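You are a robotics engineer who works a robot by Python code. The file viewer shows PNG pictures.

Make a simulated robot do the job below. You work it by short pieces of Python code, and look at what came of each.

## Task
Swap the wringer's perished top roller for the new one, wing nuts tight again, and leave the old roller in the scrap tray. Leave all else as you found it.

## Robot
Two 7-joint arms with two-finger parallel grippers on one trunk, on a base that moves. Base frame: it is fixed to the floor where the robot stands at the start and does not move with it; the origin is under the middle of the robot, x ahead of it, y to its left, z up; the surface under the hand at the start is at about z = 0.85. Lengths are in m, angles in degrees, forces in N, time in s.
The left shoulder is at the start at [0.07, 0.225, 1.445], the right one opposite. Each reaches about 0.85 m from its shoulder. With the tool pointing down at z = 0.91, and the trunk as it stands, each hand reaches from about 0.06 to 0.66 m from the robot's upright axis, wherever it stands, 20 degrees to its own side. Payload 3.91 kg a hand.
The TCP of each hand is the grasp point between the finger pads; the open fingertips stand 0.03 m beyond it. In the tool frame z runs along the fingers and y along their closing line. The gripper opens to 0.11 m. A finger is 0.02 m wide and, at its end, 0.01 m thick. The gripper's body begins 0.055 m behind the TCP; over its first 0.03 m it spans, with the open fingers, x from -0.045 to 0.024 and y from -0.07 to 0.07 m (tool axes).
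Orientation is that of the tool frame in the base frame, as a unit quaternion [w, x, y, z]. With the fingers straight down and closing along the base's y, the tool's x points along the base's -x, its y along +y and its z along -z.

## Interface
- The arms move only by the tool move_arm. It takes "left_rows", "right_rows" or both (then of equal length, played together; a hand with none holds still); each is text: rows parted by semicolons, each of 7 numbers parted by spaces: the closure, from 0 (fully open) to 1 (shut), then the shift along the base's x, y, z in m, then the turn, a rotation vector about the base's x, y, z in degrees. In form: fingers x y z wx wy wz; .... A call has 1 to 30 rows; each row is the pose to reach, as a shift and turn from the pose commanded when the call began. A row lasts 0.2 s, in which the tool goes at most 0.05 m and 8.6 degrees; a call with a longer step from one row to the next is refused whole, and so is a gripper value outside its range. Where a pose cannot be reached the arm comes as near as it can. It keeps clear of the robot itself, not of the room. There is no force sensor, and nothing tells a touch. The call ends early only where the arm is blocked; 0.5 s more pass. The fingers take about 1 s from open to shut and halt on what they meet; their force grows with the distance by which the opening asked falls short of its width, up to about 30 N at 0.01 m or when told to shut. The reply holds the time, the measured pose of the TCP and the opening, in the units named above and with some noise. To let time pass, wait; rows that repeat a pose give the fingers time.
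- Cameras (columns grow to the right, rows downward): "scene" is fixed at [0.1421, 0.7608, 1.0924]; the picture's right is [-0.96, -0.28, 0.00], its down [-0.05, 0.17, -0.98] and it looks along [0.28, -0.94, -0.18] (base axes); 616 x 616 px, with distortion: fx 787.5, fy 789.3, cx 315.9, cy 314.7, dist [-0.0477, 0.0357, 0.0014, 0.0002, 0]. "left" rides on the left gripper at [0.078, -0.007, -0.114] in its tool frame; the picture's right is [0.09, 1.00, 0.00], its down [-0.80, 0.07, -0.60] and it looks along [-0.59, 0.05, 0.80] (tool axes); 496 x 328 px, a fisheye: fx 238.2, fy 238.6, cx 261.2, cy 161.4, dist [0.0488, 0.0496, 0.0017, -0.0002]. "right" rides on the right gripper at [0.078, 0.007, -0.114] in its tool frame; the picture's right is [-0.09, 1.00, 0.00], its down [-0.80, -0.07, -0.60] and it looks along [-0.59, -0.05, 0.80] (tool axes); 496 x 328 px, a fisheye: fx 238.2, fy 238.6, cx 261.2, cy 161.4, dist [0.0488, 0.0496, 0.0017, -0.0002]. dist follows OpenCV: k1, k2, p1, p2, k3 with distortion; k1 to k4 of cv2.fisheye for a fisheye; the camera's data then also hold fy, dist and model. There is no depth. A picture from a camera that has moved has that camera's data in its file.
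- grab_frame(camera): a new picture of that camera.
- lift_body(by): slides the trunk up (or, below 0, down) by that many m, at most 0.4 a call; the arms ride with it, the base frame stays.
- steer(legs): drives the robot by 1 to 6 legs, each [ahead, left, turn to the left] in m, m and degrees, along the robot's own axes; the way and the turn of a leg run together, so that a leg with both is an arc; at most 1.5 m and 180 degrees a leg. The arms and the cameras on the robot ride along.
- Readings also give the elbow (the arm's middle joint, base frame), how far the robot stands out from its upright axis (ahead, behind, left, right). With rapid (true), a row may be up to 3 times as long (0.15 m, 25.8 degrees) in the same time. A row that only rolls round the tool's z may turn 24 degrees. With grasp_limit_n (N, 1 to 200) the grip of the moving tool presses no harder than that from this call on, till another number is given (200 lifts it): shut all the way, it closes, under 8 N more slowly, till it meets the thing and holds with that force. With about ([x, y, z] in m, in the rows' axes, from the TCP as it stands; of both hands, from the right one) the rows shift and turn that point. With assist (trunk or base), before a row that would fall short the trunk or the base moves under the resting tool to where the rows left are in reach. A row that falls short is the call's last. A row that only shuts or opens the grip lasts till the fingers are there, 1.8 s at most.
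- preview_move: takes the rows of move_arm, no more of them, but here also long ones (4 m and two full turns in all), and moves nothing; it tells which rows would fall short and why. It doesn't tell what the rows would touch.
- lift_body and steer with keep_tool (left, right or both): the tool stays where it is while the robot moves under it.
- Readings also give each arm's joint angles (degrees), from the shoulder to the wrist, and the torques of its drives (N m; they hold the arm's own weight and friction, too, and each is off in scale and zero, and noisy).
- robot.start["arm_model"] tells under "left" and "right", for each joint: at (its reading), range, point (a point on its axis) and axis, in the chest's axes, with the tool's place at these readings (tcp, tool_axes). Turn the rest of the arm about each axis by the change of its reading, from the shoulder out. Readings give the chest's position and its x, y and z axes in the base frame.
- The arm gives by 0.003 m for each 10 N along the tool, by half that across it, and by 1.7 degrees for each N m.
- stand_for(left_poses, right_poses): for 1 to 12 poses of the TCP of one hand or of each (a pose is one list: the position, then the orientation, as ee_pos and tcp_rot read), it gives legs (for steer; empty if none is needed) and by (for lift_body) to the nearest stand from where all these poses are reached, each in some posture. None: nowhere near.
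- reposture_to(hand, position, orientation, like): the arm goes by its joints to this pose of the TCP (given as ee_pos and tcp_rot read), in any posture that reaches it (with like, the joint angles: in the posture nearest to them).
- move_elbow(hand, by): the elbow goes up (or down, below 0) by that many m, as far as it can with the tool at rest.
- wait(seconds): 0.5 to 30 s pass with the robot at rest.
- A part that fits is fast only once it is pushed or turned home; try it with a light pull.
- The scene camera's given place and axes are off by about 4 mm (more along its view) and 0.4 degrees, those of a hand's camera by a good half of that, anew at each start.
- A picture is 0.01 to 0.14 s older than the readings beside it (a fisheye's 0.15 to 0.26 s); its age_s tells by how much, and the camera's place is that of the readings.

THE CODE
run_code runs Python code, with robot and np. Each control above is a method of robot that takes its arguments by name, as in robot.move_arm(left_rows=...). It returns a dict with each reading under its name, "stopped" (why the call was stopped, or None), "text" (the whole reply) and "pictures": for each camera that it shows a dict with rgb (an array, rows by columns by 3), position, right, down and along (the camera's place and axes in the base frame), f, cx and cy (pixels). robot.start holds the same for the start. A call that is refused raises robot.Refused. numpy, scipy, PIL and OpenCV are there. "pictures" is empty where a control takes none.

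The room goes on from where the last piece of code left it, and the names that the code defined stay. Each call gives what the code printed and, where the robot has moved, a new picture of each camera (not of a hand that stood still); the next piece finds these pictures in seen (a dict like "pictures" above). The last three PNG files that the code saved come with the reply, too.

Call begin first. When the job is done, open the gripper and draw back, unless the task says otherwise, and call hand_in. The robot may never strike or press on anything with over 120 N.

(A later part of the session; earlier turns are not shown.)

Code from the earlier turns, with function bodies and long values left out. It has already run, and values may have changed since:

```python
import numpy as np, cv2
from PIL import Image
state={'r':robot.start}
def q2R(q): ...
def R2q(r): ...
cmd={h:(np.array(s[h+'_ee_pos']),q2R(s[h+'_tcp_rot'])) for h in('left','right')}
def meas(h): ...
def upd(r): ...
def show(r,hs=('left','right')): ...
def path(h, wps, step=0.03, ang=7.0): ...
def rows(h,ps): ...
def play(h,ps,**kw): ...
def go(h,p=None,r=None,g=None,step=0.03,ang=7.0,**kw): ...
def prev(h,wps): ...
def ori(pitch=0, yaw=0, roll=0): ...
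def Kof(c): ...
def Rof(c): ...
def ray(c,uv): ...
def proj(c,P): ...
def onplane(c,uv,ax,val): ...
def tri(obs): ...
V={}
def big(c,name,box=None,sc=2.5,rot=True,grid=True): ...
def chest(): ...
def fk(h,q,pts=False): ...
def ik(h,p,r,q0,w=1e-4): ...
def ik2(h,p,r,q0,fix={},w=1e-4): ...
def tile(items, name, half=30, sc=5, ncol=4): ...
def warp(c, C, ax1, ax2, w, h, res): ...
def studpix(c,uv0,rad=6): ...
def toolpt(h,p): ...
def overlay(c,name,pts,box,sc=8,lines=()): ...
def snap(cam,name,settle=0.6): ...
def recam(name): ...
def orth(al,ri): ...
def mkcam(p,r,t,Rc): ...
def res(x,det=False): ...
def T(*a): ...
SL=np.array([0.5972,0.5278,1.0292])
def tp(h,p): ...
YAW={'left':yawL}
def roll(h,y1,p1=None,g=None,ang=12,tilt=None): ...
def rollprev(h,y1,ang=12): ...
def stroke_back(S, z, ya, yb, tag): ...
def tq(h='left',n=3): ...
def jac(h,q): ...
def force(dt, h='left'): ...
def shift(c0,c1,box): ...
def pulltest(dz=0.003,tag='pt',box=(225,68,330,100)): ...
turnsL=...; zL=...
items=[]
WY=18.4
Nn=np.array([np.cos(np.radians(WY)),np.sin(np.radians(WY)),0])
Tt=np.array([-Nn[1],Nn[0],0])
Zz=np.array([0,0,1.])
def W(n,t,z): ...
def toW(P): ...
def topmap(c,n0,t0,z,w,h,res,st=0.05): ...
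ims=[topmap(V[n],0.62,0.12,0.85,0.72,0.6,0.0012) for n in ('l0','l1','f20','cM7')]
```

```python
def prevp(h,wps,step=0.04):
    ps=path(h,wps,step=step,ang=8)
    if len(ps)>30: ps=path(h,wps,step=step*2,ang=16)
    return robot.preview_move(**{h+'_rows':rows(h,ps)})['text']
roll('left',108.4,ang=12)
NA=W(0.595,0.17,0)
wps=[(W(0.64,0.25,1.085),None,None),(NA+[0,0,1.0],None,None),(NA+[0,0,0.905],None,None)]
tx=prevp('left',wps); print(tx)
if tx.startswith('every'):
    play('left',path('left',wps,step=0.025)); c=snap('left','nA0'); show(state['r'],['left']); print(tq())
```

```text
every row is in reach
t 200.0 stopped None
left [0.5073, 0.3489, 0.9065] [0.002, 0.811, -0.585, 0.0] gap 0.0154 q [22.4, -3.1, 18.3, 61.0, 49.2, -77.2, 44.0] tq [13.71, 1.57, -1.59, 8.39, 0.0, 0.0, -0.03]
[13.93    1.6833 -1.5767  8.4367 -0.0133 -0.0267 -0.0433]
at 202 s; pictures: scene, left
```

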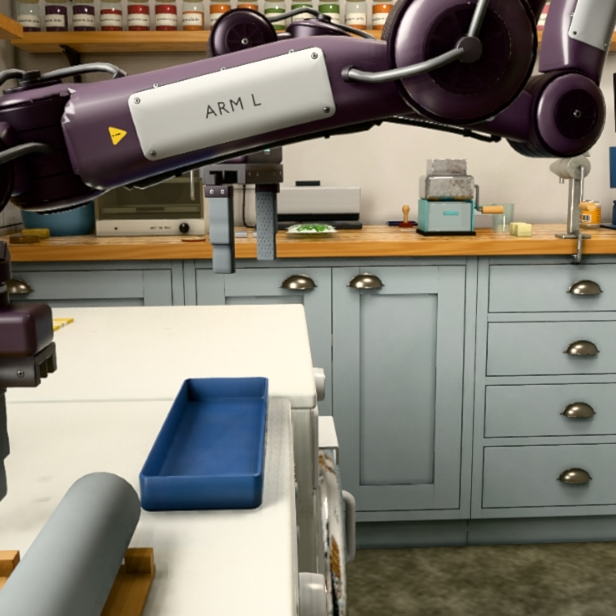

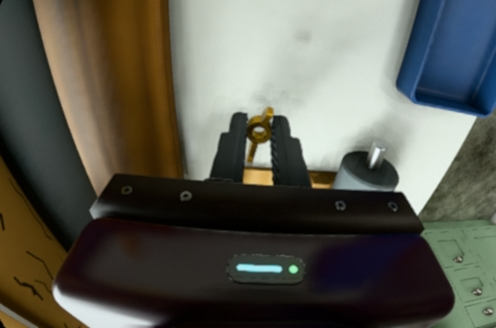

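```python
def touch(z0,z1,dz=0.0008,fmax=3.5,h='left',verbose=True):
    p=cmd[h][0].copy(); go(h,[p[0],p[1],z0+dz],step=0.008); go(h,[p[0],p[1],z0]); t0=tq(h,2); z=z0; out=[]
    while z>z1+1e-6:
        z-=dz; r=go(h,[p[0],p[1],z]); F=force(tq(h,2)-t0,h); out.append((z,F))
        if verbose: print(round(z,4),F,round(meas(h)[0][2],4))
        if F[2]<-fmax: break
    return z,out
z,out=touch(0.888,0.879); c=snap('left','nA1')
tile([(V['nA0'],(258.5,128),'above'),(c,(258.5,128),'down')],'a',half=45,sc=7,ncol=2)
```

```text
0.8872 [-0.0368  0.085   0.3706] 0.8881
0.8864 [-0.0336 -0.0624  0.1397] 0.8865
0.8856 [ 0.1564 -0.1191  0.2896] 0.8868
0.8848 [ 0.1199  0.0595 -0.1058] 0.885
0.884 [ 0.4894 -0.0137 -0.4559] 0.8833
0.8832 [ 0.2318 -0.1278 -0.0367] 0.8837
0.8824 [ 0.383  -0.0797 -0.2839] 0.8811
0.8816 [ 0.0326 -0.0586  0.0633] 0.8821
0.8808 [ 0.4656  0.0532 -0.1838] 0.8806
0.88 [ 0.7411  0.6614 -2.7712] 0.8813
0.8792 [ 0.0278 -0.7193 -2.9676] 0.8813
0.8784 [ 0.7678 -0.8302 -5.4439] 0.8812
at 222 s; pictures: scene, left, a.png
```

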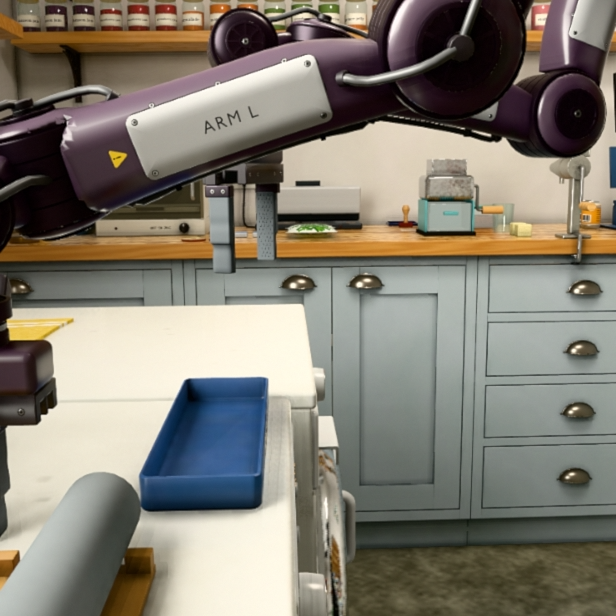

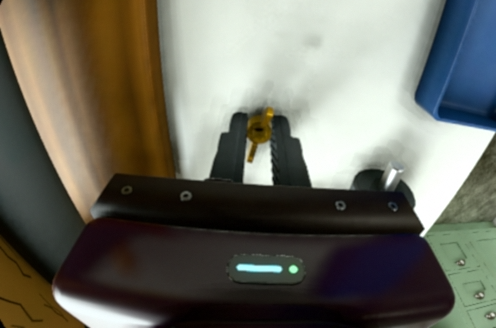

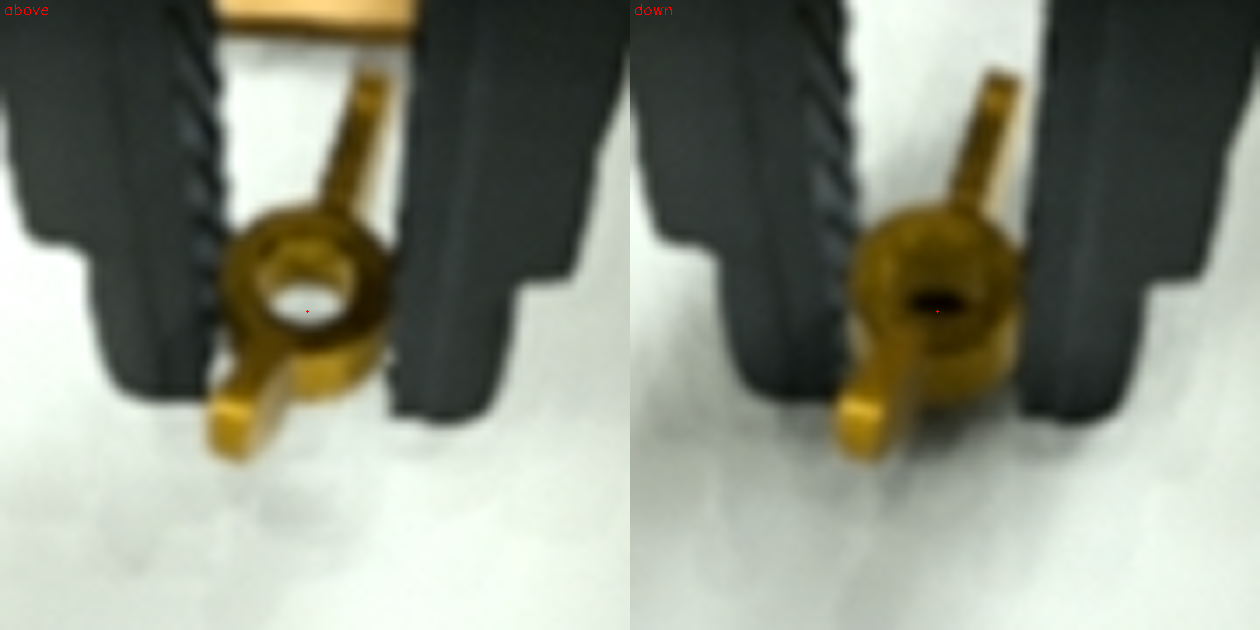

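```python
go('left',NA+[0,0,0.8805]); go('left',None,None,g=0.8); go('left',None,None,g=0.62); c1=snap('left','nA2')
go('left',NA+[0,0,0.93],step=0.012); c2=snap('left','nA3')
tile([(c1,(258.5,128),'open'),(c2,NA+[0,0,0.86],'up')],'a',half=45,sc=7,ncol=2)
c=V['l2']; SRg=T(('l2',(149,92.0)),('l3',(15.5,99)))[0]; print(SRg,toW(SRg))
SRg=onplane(V['l2'],(149,92.0),2,1.0316); print(SRg,toW(SRg))
print(prevp('left',[(NA+[0,0,1.0],None,None),(W(0.66,0.10,1.075),None,None),([SRg[0],SRg[1],1.08],None,None)]))
```

```text
[0.6825 0.2703 1.0324] [0.7329 0.041  1.0324]
[0.6879 0.2682 1.0316] [0.7374 0.0374 1.0316]
every row is in reach
at 227 s; pictures: scene, left, a.png
```

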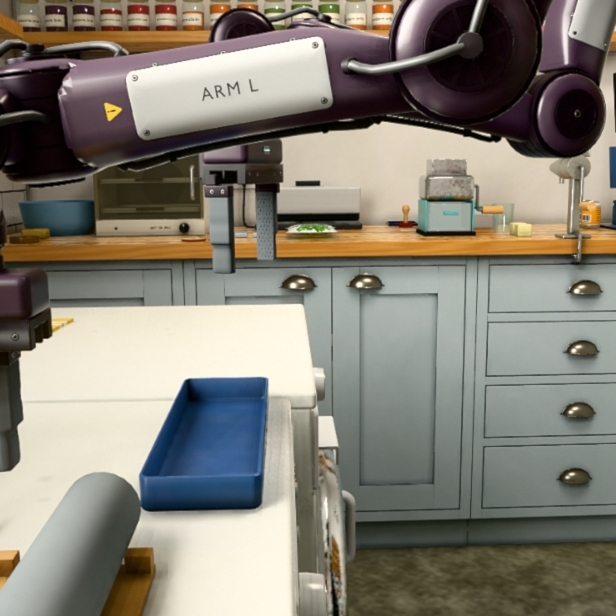

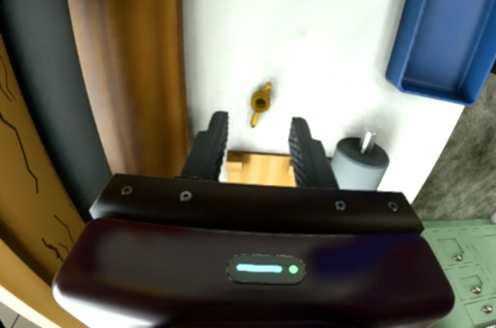

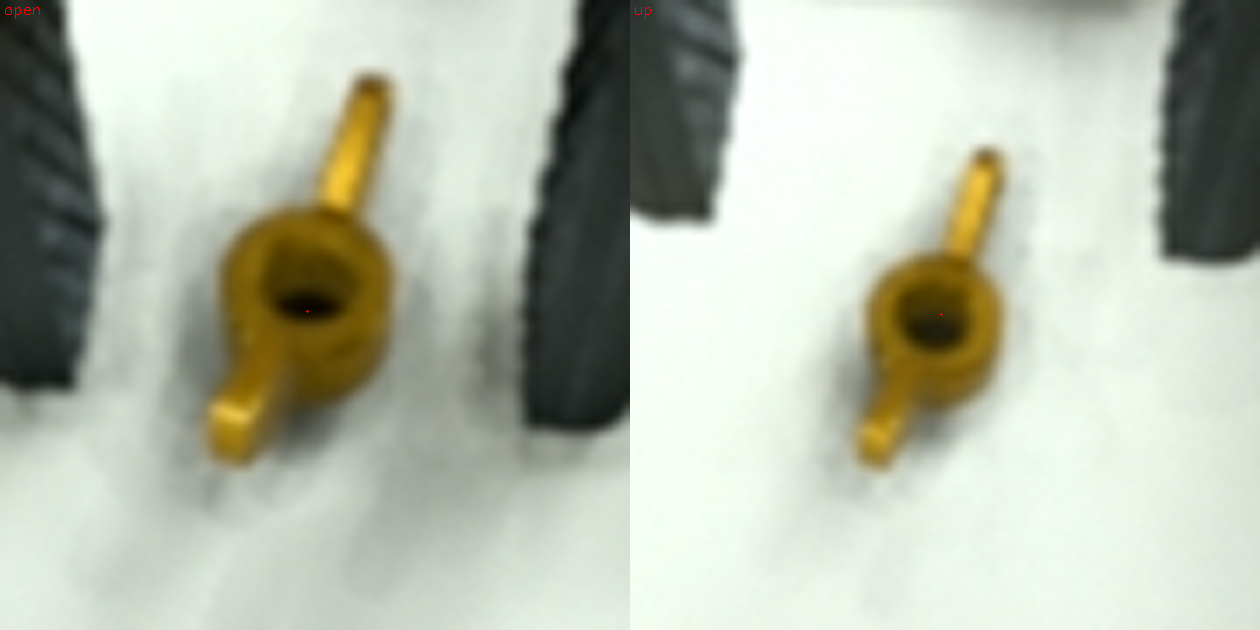

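```python
SR=np.array([0.684,0.2695,1.0292])
play('left',path('left',[(NA+[0,0,1.0],None,0.48),(W(0.66,0.10,1.08),None,None),([SR[0],SR[1],1.08],None,None)],step=0.025))
namesR=[]
for yw in (108.4,198.4,18.4,-71.6):
    print(rollprev('left',yw,15))
    roll('left',yw,ang=15); n='cR%d'%len(namesR); snap('left',n); namesR.append(n); print(yw,state['r']['left_joint angles'],meas('left')[0]-cmd['left'][0])
tile([(V[n],SR,n) for n in namesR],'a',half=45,sc=7,ncol=2)
```

```text
Traceback (most recent call last):
  File "code36", line 6, in <module>
    print(rollprev('left',yw,15))
          ~~~~~~~~^^^^^^^^^^^^^^
  File "code27", line 21, in rollprev
    return robot.preview_move(**{h+'_rows':'; '.join('%.3f 0 0 0 0 0 %.3f'%(grip[h],(y1-y0)*(i+1)/n) for i in range(n))})['text']
           ~~~~~~~~~~~~~~~~~~^^^^^^^^^^^^^^^^^^^^^^^^^^^^^^^^^^^^^^^^^^^^^^^^^^^^^^^^^^^^^^^^^^^^^^^^^^^^^^^^^^^^^^^^^^^^
Refused: rows must be text of numbers, spaces and semicolons
at 230 s; pictures: scene, left
```

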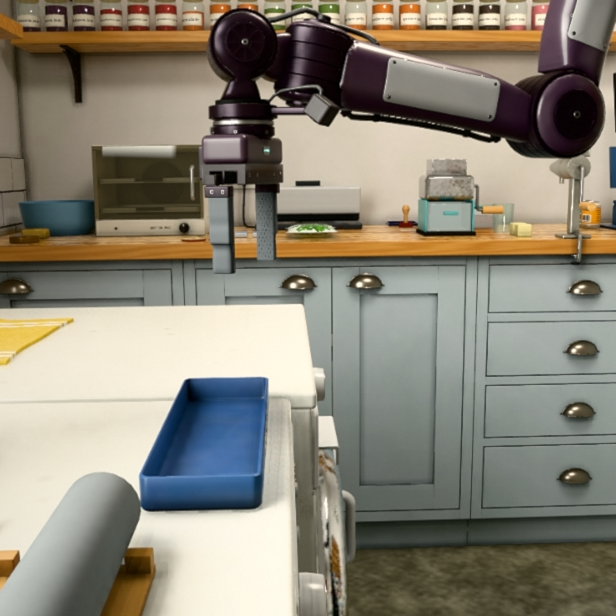

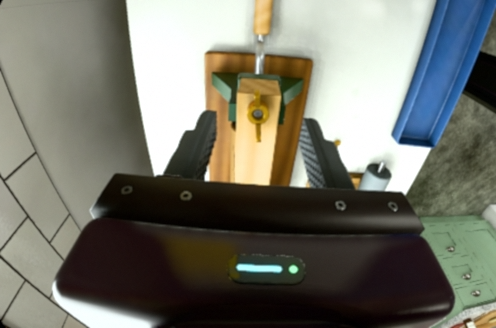

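```python
namesR=[]
for yw in (108.4,180,18.4,-71.6):
    if abs(yw-YAW['left'])>1:
        print(rollprev('left',yw,15)); roll('left',yw,ang=15)
    n='cR%d'%len(namesR); snap('left',n); namesR.append(n); print(yw,state['r']['left_joint angles'],meas('left')[0]-cmd['left'][0],state['r']['chest position'])
tile([(V[n],SR,n) for n in namesR],'a',half=45,sc=7,ncol=2)
ob=[(V[n],studpix(V[n],proj(V[n],SR))[0]) for n in namesR]
print(tri(ob)); print([onplane(c,uv,2,1.0292) for c,uv in ob])
```

```text
108.4 [58.9, -1.3, 1.8, 28.9, 43.2, -86.7, 65.3] [-0.0024 -0.0003  0.0002] [0.0067, 0.0005, 1.4447]
every row is in reach
180 [67.1, -2.9, 9.7, 15.7, 53.4, -77.5, 126.0] [-0.0022  0.     -0.0013] [0.0062, 0.0008, 1.4435]
every row is in reach
18.4 [51.6, 3.4, 2.6, 41.8, -2.6, -93.1, 16.8] [-0.0018  0.     -0.0008] [0.0058, 0.001, 1.4428]
every row is in reach
-71.6 [59.8, 8.6, 2.0, 27.1, -44.4, -86.0, -35.8] [-0.0011  0.0006  0.0002] [0.0061, 0.0024, 1.4445]
(array([0.6859, 0.2684, 1.0297]), [array([1.3, 0.1]), array([ 0.4, -0.1]), array([-0.2,  0.6]), array([ 0.8, -0.6])])
[array([0.6868, 0.2689, 1.0292]), array([0.6856, 0.2686, 1.0292]), array([0.6856, 0.2684, 1.0292]), array([0.6856, 0.2675, 1.0292])]
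at 240 s; pictures: scene, left, a.png
```

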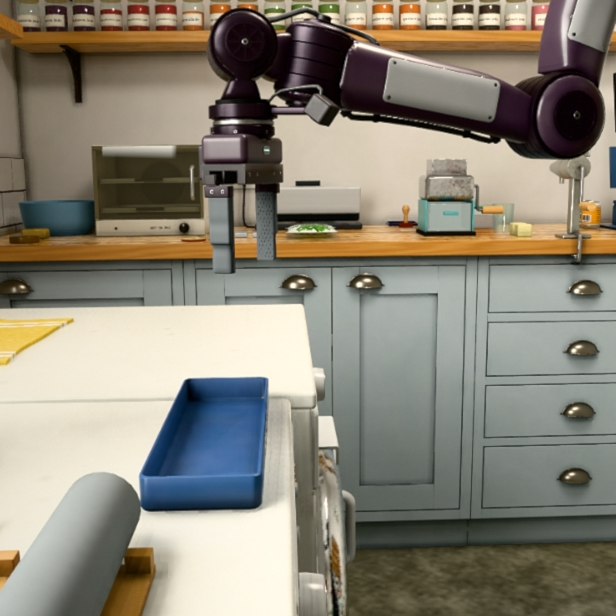

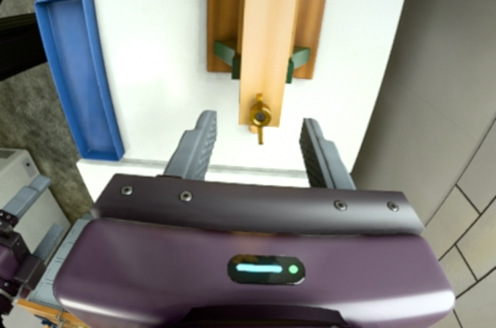

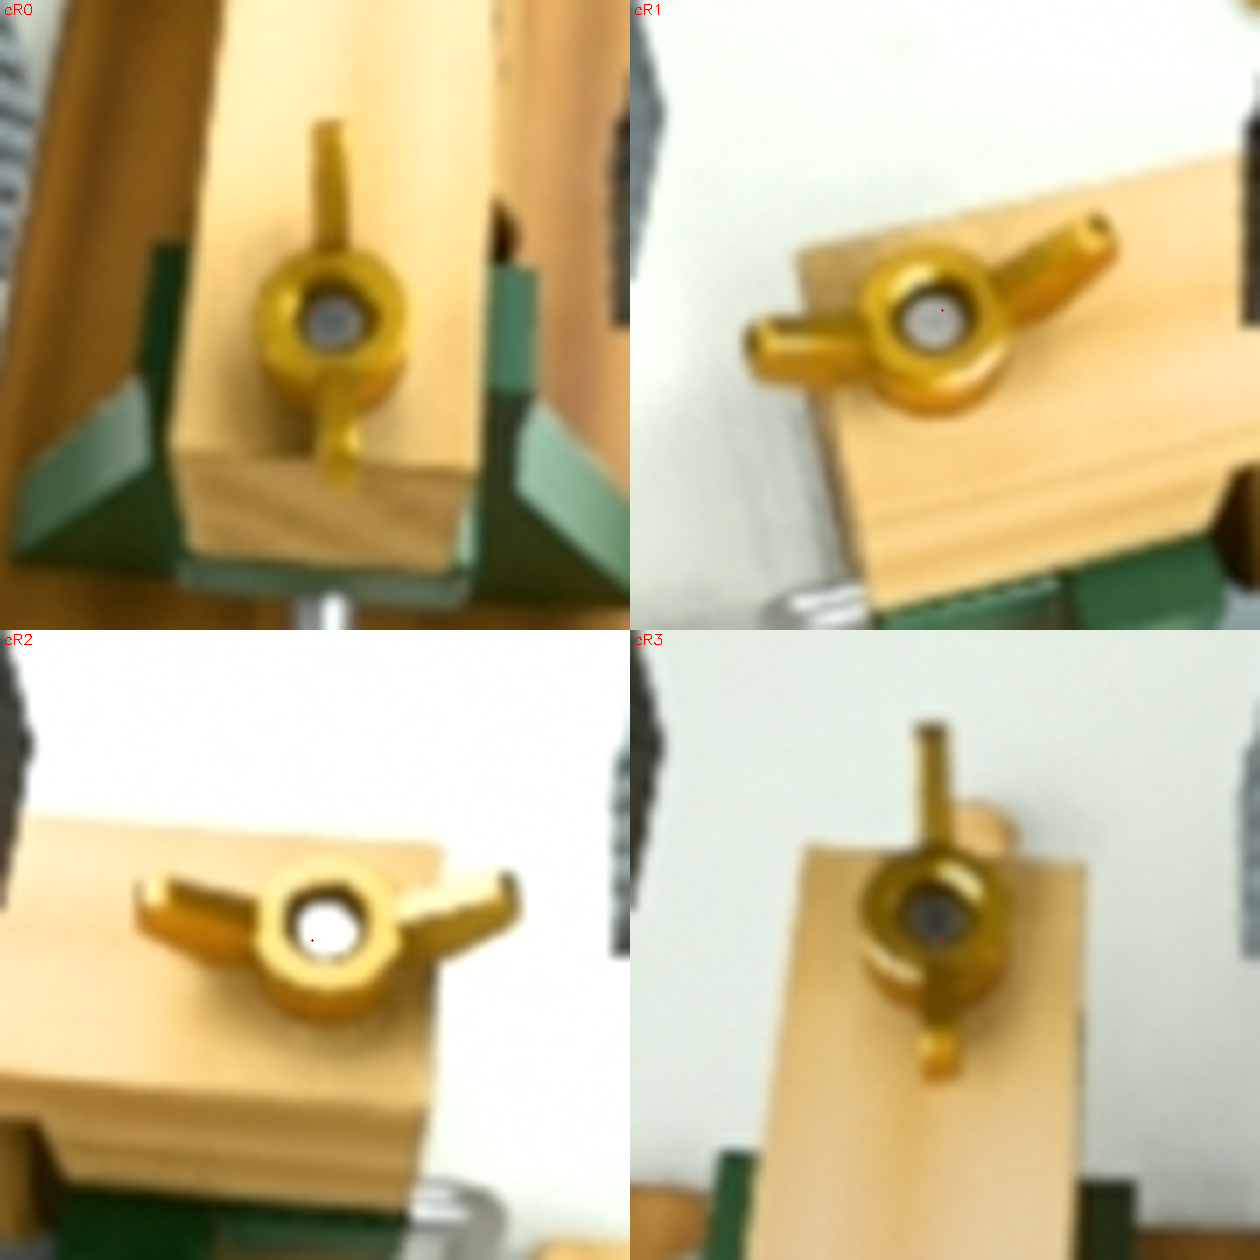

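```python
SR=np.array([0.6859,0.2684,1.0292]); WY=18.88; Nn=np.array([np.cos(np.radians(WY)),np.sin(np.radians(WY)),0]); Tt=np.array([-Nn[1],Nn[0],0])
print(toW(SL),toW(SR))
roll('left',-51.4); zR=1.052
go('left',[SR[0],SR[1],zR],step=0.01); c=snap('left','R0pre'); items=[(c,SR,'pre')]; tfree=tq()
go('left',None,None,g=1.0); c=snap('left','R0g'); items.append((c,SR,'grip')); print(state['r']['left_finger_gap'],force(tq()-tfree))
for d in (4,4,4,8):
    roll('left',YAW['left']+d); print(YAW['left'],tq(n=2),state['r']['left_finger_gap'])
c=snap('left','R0t'); items.append((c,SR,'20deg'))
print(rollprev('left',180))
turnsR=231.4/360; zR+=0.00125*turnsR
roll('left',180,[SR[0],SR[1],zR],ang=8); c=snap('left','R0e'); items.append((c,SR,'end')); show(state['r'],['left'])
tile(items,'a',half=40,sc=4)
print(rollprev('left',-180,20))
```

```text
[0.7359 0.3062 1.0292] [0.7358 0.032  1.0292]
0.0154 [-1.9783 -2.3697 -1.2667]
-47.4 [21.53  -0.03   0.885  9.09  -0.12   0.435 -0.04 ] 0.0154
-43.4 [22.57  -0.51   0.63   9.105 -0.21  -0.06  -0.045] 0.0154
-39.4 [23.555 -0.19   0.745 10.23  -0.13   0.46  -0.01 ] 0.0154
-31.4 [23.385 -0.025  0.615 10.16  -0.105  0.325 -0.04 ] 0.0154
every row is in reach
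t 260.3 stopped None
left [0.6834, 0.2688, 1.0533] [0.0, 1.0, -0.001, -0.001] gap 0.0154 q [63.9, -2.1, 8.6, 16.7, 42.0, -76.9, 136.9] tq [21.46, -1.82, -0.95, 7.98, -0.26, -0.39, -0.02]
every row is in reach
at 260 s; pictures: scene, left, a.png
```

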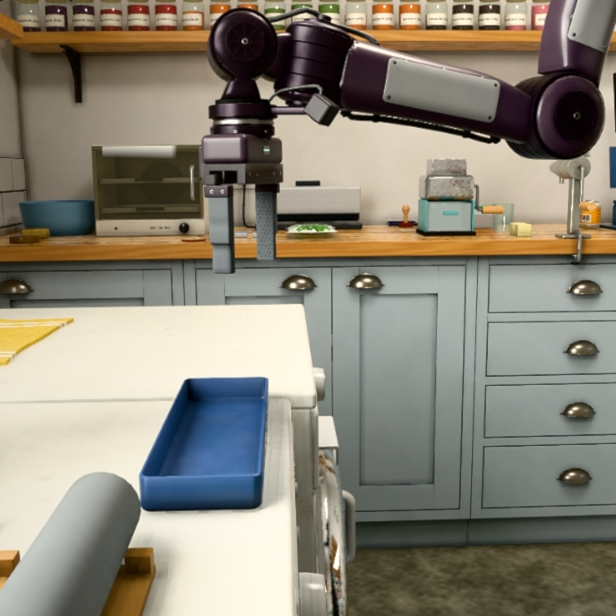

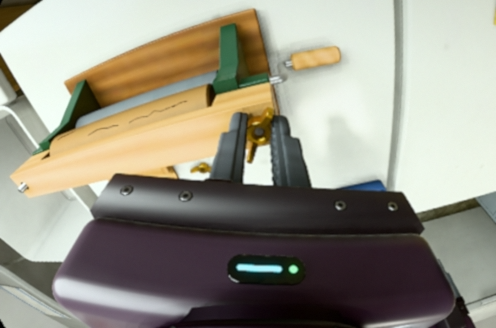

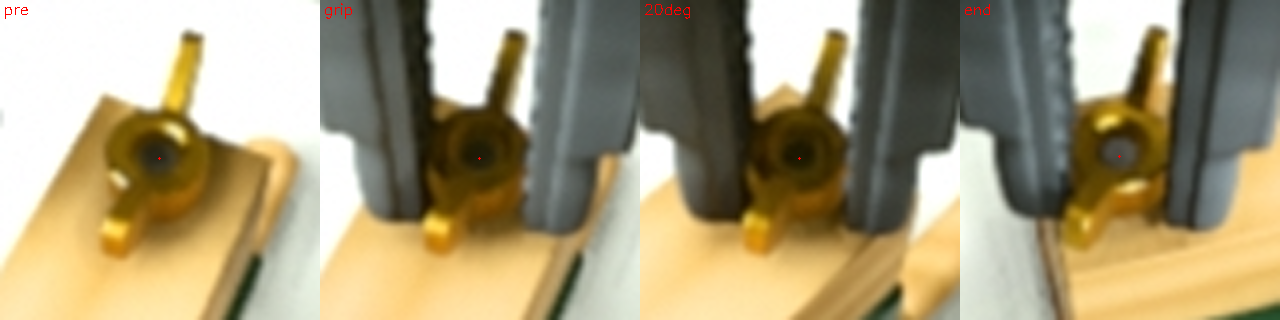

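```python
items=[]
for k in (1,2,3):
    go('left',None,None,g=0.48)
    it=stroke_back(SR,zR,-180,180,'R%d'%k); items+=it
    go('left',None,None,g=1.0); c=snap('left','t%d'%k,0.5); items.append((c,(258.5,131),'grip'))
    zR+=0.00125; roll('left',180,[SR[0],SR[1],zR],ang=8.0); turnsR+=1
    sh,F,it=pulltest(tag='R%d'%k,box=(190,60,290,100)); items+=it[1:]; print(turnsR,zR)
    if abs(sh[1])>0.8: break
tile(items,'a',half=40,sc=4)
```

```text
R1 shift [ 0.0163 -0.2457] F [1.544  0.5441 3.4738] gap 0.0157 tq0 [21.3   -2.26  -0.59   7.895 -0.33  -0.485 -0.01 ]
1.642777777777778 1.0540534722222223
R2 shift [ 0.016  -0.0844] F [-0.044  -1.1522  3.7451] gap 0.0155 tq0 [22.575 -0.29  -1.055  8.935 -0.26   0.23  -0.105]
2.642777777777778 1.0553034722222223
R3 shift [ 0.0799 -0.201 ] F [-1.1863 -0.0944  5.4203] gap 0.0156 tq0 [21.565 -2.04  -0.82   8.09  -0.255 -0.44  -0.005]
3.642777777777778 1.0565534722222223
at 332 s; pictures: scene, left, a.png
```

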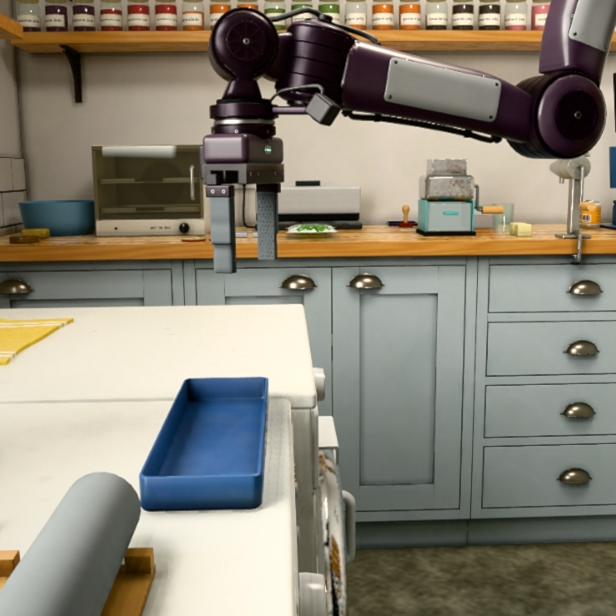

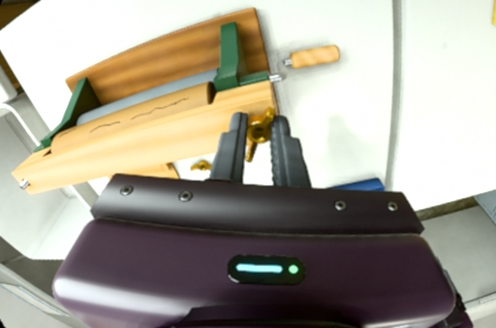

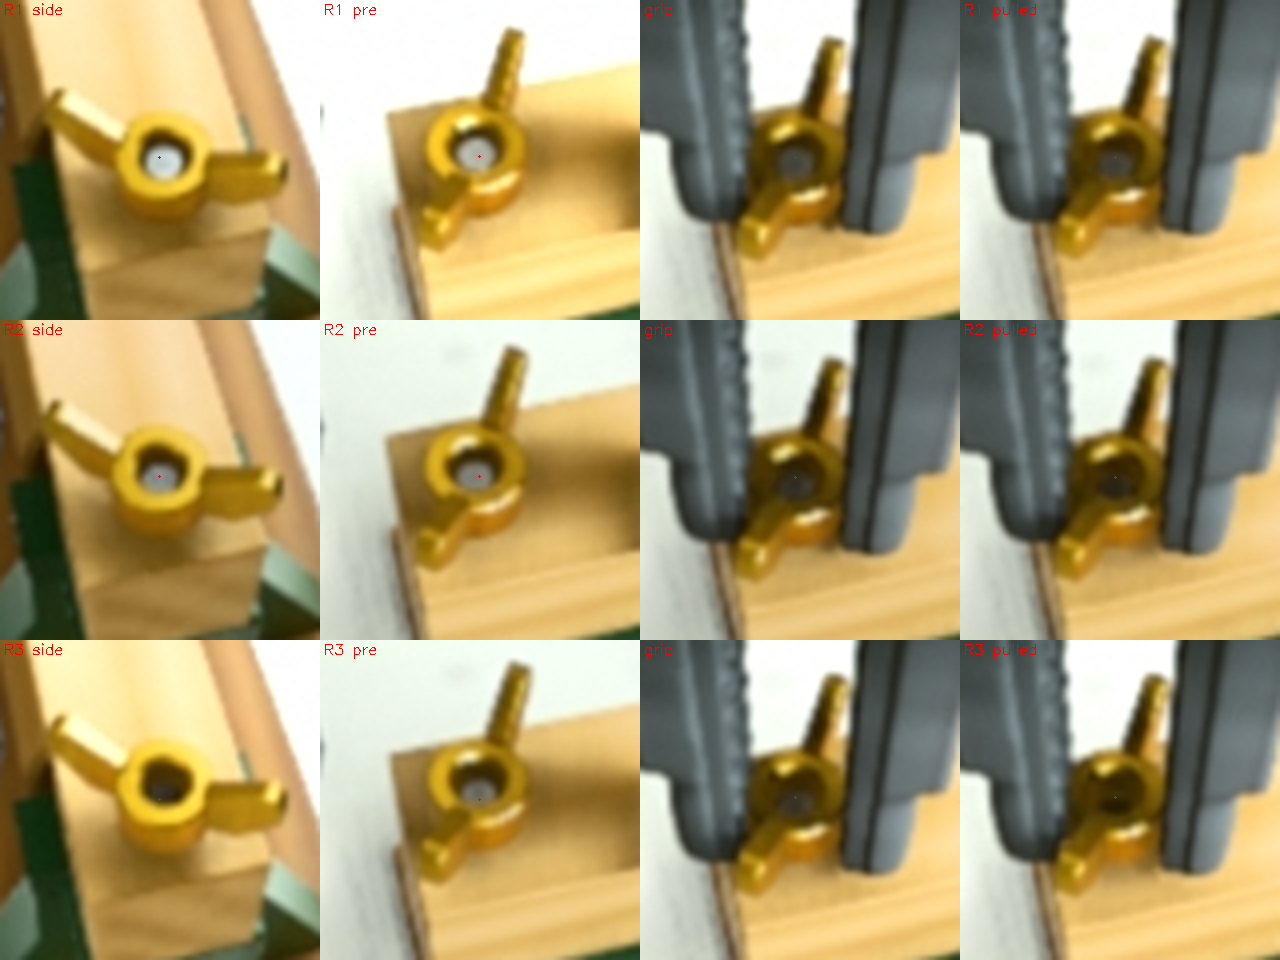

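```python
go('left',None,None,g=0.48); zR=1.0572
items=stroke_back(SR,zR,-180,180,'R4')
go('left',None,None,g=1.0)
for k in range(8):
    zR+=0.0015/8; roll('left',YAW['left']+45,[SR[0],SR[1],zR],ang=8.0); turnsR+=1/8
    sh,F,it=pulltest(tag='R4%d'%k,box=(190,40,330,100)); print(turnsR,zR)
    if abs(sh[1])>0.8: break
items+=it
tile(items,'a',half=40,sc=4)
```

```text
R40 shift [-0.0643 -0.1528] F [-0.6333  0.2903  6.416 ] gap 0.0157 tq0 [20.61   1.805  0.67   7.88  -0.11  -0.475 -0.08 ]
3.767777777777778 1.0573875
R41 shift [ 0.0055 -0.0687] F [-1.2718  0.2542  5.7365] gap 0.0157 tq0 [20.105  1.61   0.12   8.125  0.04  -0.945 -0.015]
3.892777777777778 1.057575
R42 shift [-0.7562 -1.5217] F [ 3.8272  0.2507 -0.0175] gap 0.0157 tq0 [19.525  0.795 -0.025  7.94  -0.02  -0.735 -0.02 ]
4.017777777777778 1.0577625
at 358 s; pictures: scene, left, a.png
```

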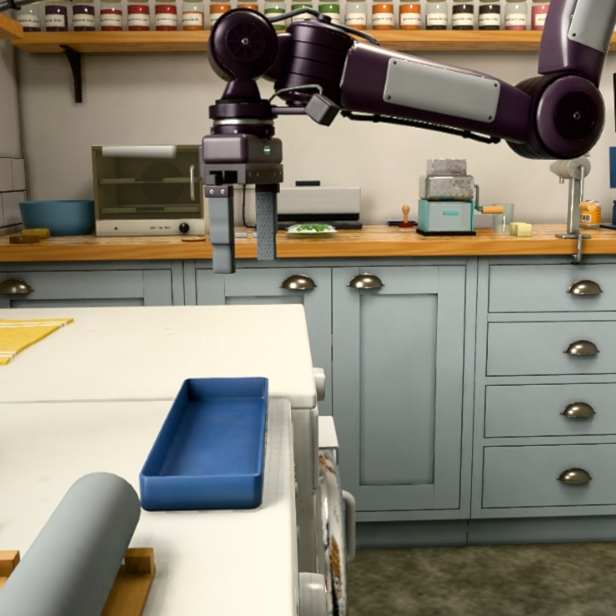

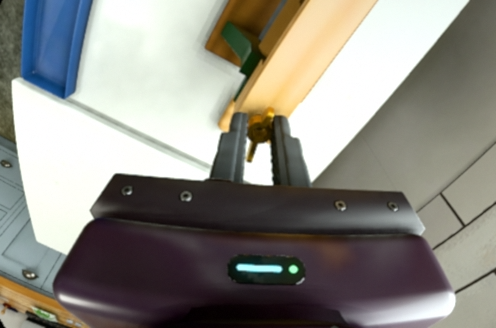

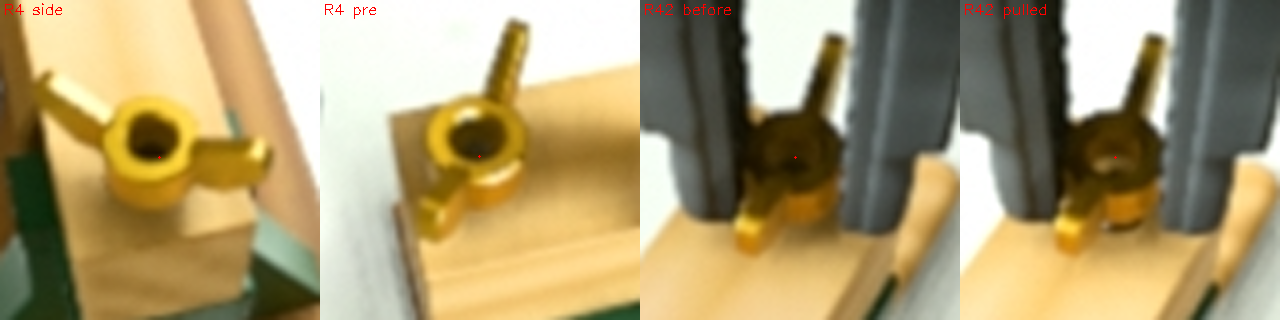

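```python
go('left',[SR[0],SR[1],1.07],step=0.004); c1=snap('left','Rup12')
go('left',[SR[0],SR[1],1.088],step=0.006); c2=snap('left','Rup30')
roll('left',108.4,ang=12)
NB=W(0.597,0.085,0); print(toW(NA))
wps=[(W(0.65,0.07,1.08),None,None),(NB+[0,0,1.0],None,None),(NB+[0,0,0.9],None,None)]
tx=prevp('left',wps); print(tx)
if tx.startswith('every'):
    play('left',path('left',wps,step=0.025)); c3=snap('left','nB0'); show(state['r'],['left'])
    z,out=touch(0.885,0.8785,fmax=2.0); c4=snap('left','nB1')
    tile([(c1,(258.5,125),'up12'),(c2,(258.5,125),'up30'),(c3,(258.5,125),'above'),(c4,(258.5,125),'down')],'a',half=45,sc=7,ncol=2)
```

```text
[0.5964 0.165  0.    ]
every row is in reach
t 368.9 stopped None
left [0.5353, 0.273, 0.9011] [-0.001, 0.81, -0.586, -0.001] gap 0.0157 q [26.2, -8.6, 13.6, 55.1, 51.9, -72.5, 49.0] tq [14.94, -0.43, -2.05, 7.93, -0.01, -0.03, -0.04]
0.8842 [-0.0941 -0.0549 -0.3185] 0.8842
0.8834 [-0.0207  0.0877 -0.1602] 0.883
0.8826 [ 0.0776  0.019  -0.2692] 0.8838
0.8818 [-0.124   0.0966  0.1642] 0.883
0.881 [ 0.0334 -0.0986 -0.1865] 0.8823
0.8802 [-0.3641  0.1634  0.229 ] 0.8812
0.8794 [-0.0268 -0.3881 -2.6814] 0.8813
at 382 s; pictures: scene, left, a.png
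```

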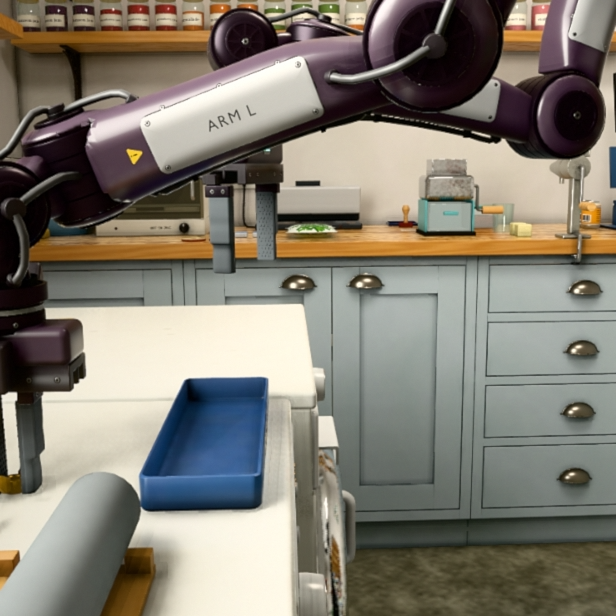

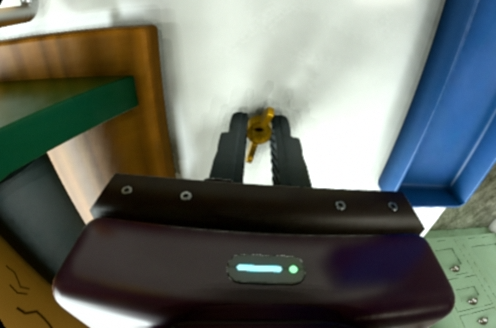

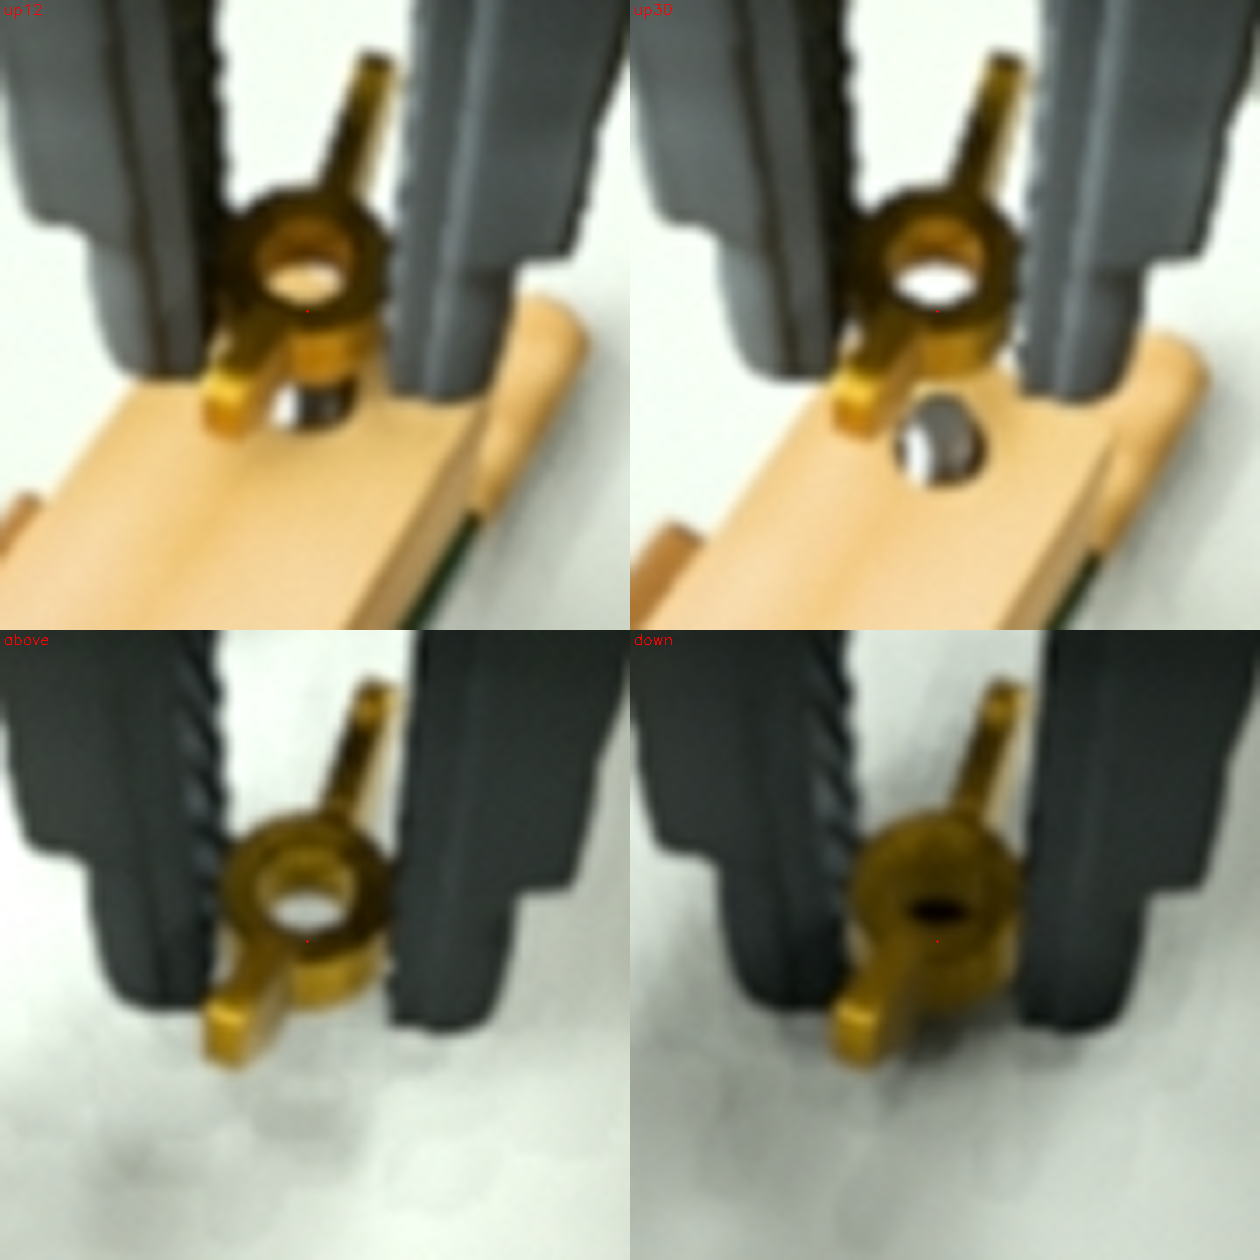

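```python
go('left',NB+[0,0,0.8801]); go('left',None,None,g=0.8); go('left',None,None,g=0.62); c1=snap('left','nB2')
go('left',NB+[0,0,0.93],step=0.012); c2=snap('left','nB3')
BC=(SL+SR)/2; BC[2]=0; YB=90+WY
wps=[(NB+[0,0,1.0],None,0.45),(W(0.65,0.14,1.075),ori(0,YB),None),(BC+[0,0,1.075],None,None)]
tx=prevp('left',wps); print(tx)
if tx.startswith('every'):
    play('left',path('left',wps,step=0.025)); YAW['left']=YB; c3=snap('left','b0'); show(state['r'],['left'])
    big(c3,'a',(130,0,390,200),5)
    print(prevp('left',[(BC+[0,0,1.033],None,None),(BC+[0,0,1.10],None,None),(W(0.65,0.10,1.09),None,None),(W(0.545,0.0,0.95),None,None)]))
```

```text
every row is in reach
t 390.9 stopped None
left [0.6404, 0.3983, 1.0744] [0.001, 0.813, -0.582, -0.002] gap 0.0606 q [52.7, 9.5, 5.7, 37.8, 48.7, -91.4, 49.1] tq [19.55, 2.88, -0.69, 8.8, 0.08, -0.08, -0.06]
every row is in reach
at 391 s; pictures: scene, left, a.png
```

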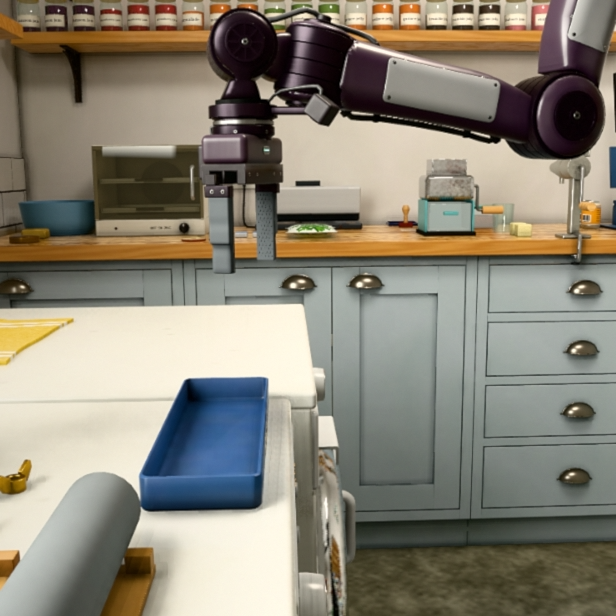

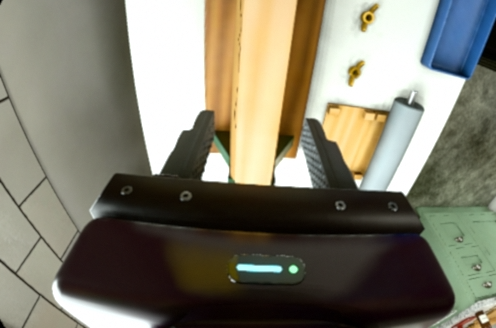

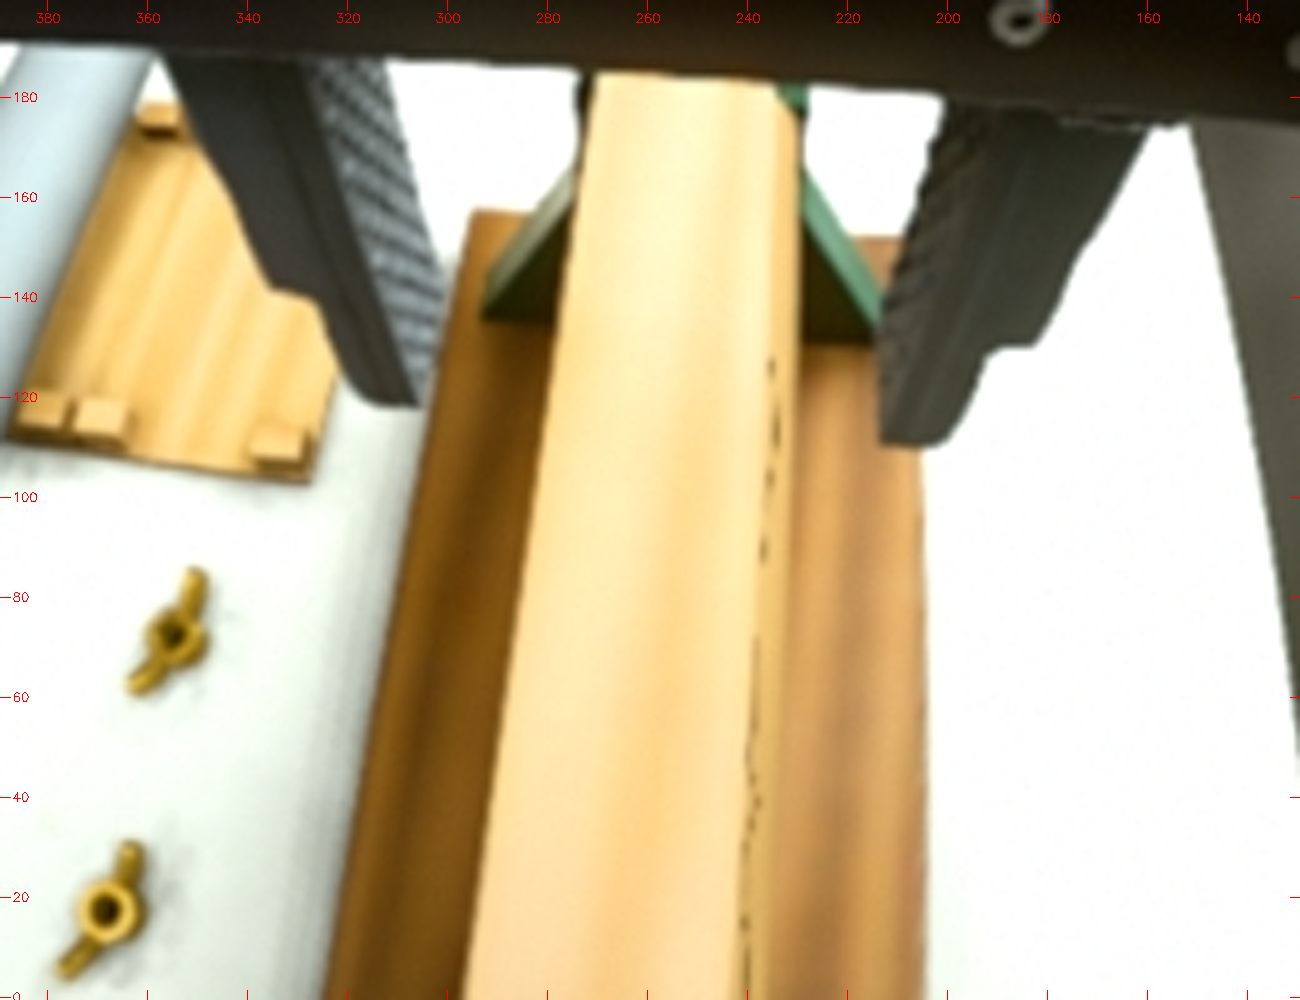

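```python
c=V['b0']
for uv in [(296.3,2),(284.6,80),(277.8,140),(271,182),(241.5,4),(238.6,70),(236.5,130)]: print(uv,toW(onplane(c,uv,2,1.0195)))
go('left',BC+[0,0,1.034],step=0.01); c=snap('left','b1'); tB0=tq()
go('left',None,None,g=1.0); c2=snap('left','b2'); t1=tq(); print(state['r']['left_finger_gap'],force(t1-tB0),t1-tB0)
big(c2,'a',(130,0,390,200),4)
```

```text
(296.3, 2) [0.7186 0.0873 1.0195]
(284.6, 80) [0.7192 0.1425 1.0195]
(277.8, 140) [0.7177 0.1944 1.0195]
(271, 182) [0.718  0.2413 1.0195]
(241.5, 4) [0.754  0.0922 1.0195]
(238.6, 70) [0.7532 0.138  1.0195]
(236.5, 130) [0.7526 0.1879 1.0195]
0.0333 [0.005  0.0781 1.0947] [ 0.7067  0.2367 -0.1067  0.2933 -0.0133  0.0067 -0.0333]
at 398 s; pictures: scene, left, a.png
```

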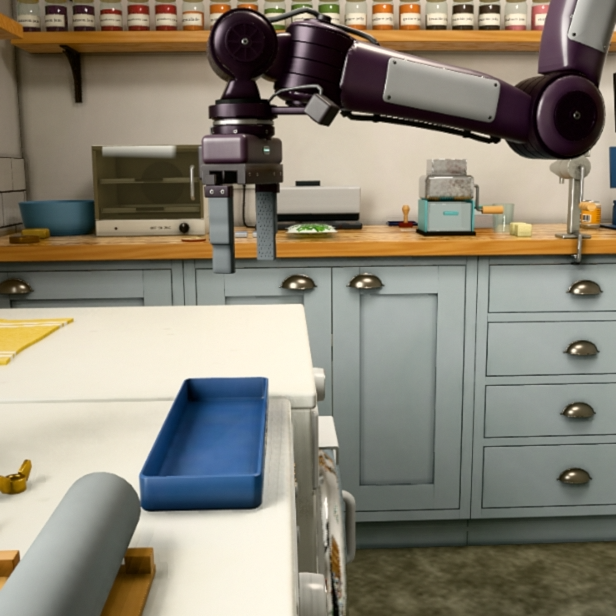

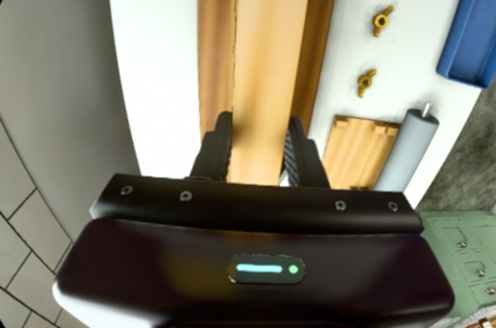

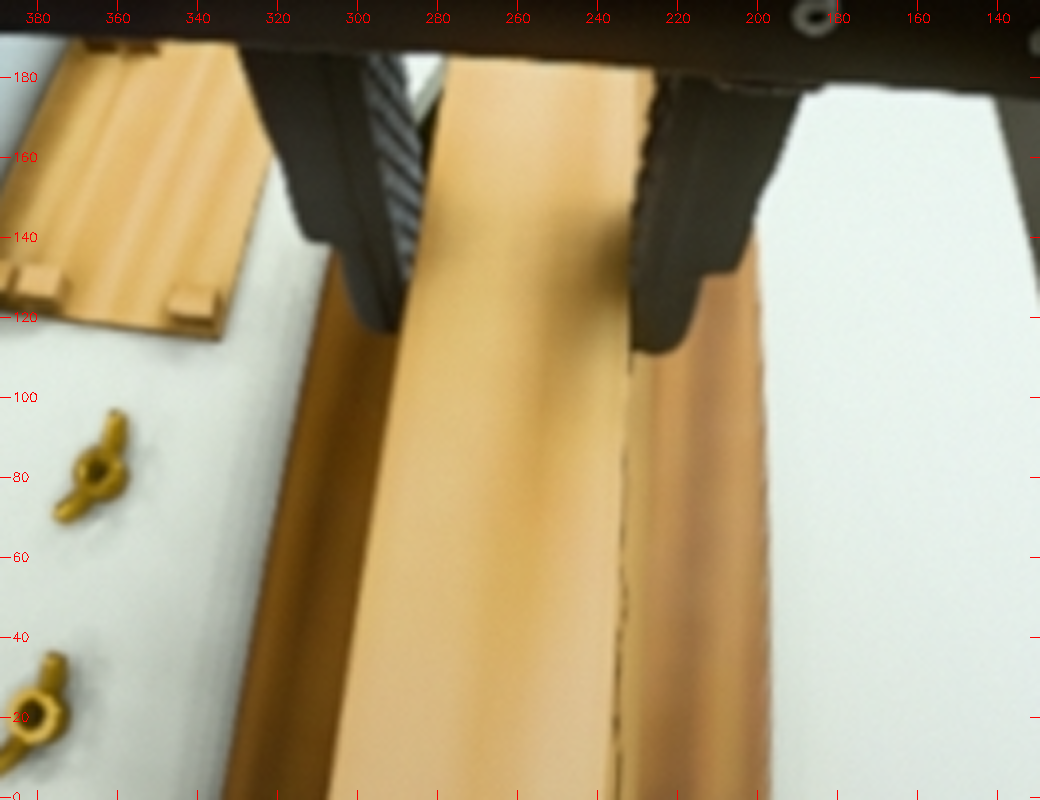

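```python
tx=prevp('right',[([0.45,-0.22,1.03],None,None)]); print(tx)
if tx.startswith('every'): go('right',[0.45,-0.22,1.03])
tB1=tq(); print(force(tB1-tB0))
for z in (1.037,1.044,1.054,1.069,1.084,1.098):
    go('left',BC+[0,0,z],step=0.004); t1=tq(n=2); F=force(t1-tB1); print(z,F,t1,state['r']['left_finger_gap'],meas('left')[0]-cmd['left'][0])
    if np.linalg.norm(F)>12: break
c=snap('left','b3'); big(c,'a',(130,0,390,200),4)
```

```text
right hand would fall short: row 3, 4, 5, 6 (row 3: the arm would meet the robot's body; short by 0.019 m and 0.0 degrees; another posture of the arm reaches the last pose; with assist the robot looks for a place from which the rows are in reach)
[0.3265 0.0534 0.6965]
1.037 [-0.3311  0.0813  1.1532] [20.86   2.845 -1.09   9.1   -0.015  0.    -0.04 ] 0.0333 [-0.0015 -0.0004  0.0004]
1.044 [-0.3928  0.0448  1.2987] [20.96   2.76  -0.92   9.145  0.015  0.    -0.03 ] 0.0333 [-0.0037  0.      0.0012]
1.054 [-0.389  -0.0081  1.0446] [20.77   2.74  -0.92   9.09  -0.005 -0.015 -0.035] 0.0333 [-0.0023 -0.0008  0.001 ]
1.069 [-0.477   0.0501  1.1529] [20.78   2.81  -0.71   9.16  -0.015 -0.02  -0.03 ] 0.0333 [-0.0018  0.0003  0.0004]
1.084 [-0.7816  0.1257  1.3658] [20.78   2.865 -0.55   9.21   0.015 -0.03  -0.03 ] 0.0333 [-0.0022 -0.0005 -0.0011]
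1.098 [-0.622  -0.107   0.9018] [20.525  2.545 -0.245  9.165  0.01  -0.05  -0.03 ] 0.0333 [-0.0025 -0.0005  0.0005]
at 414 s; pictures: scene, left, a.png
```

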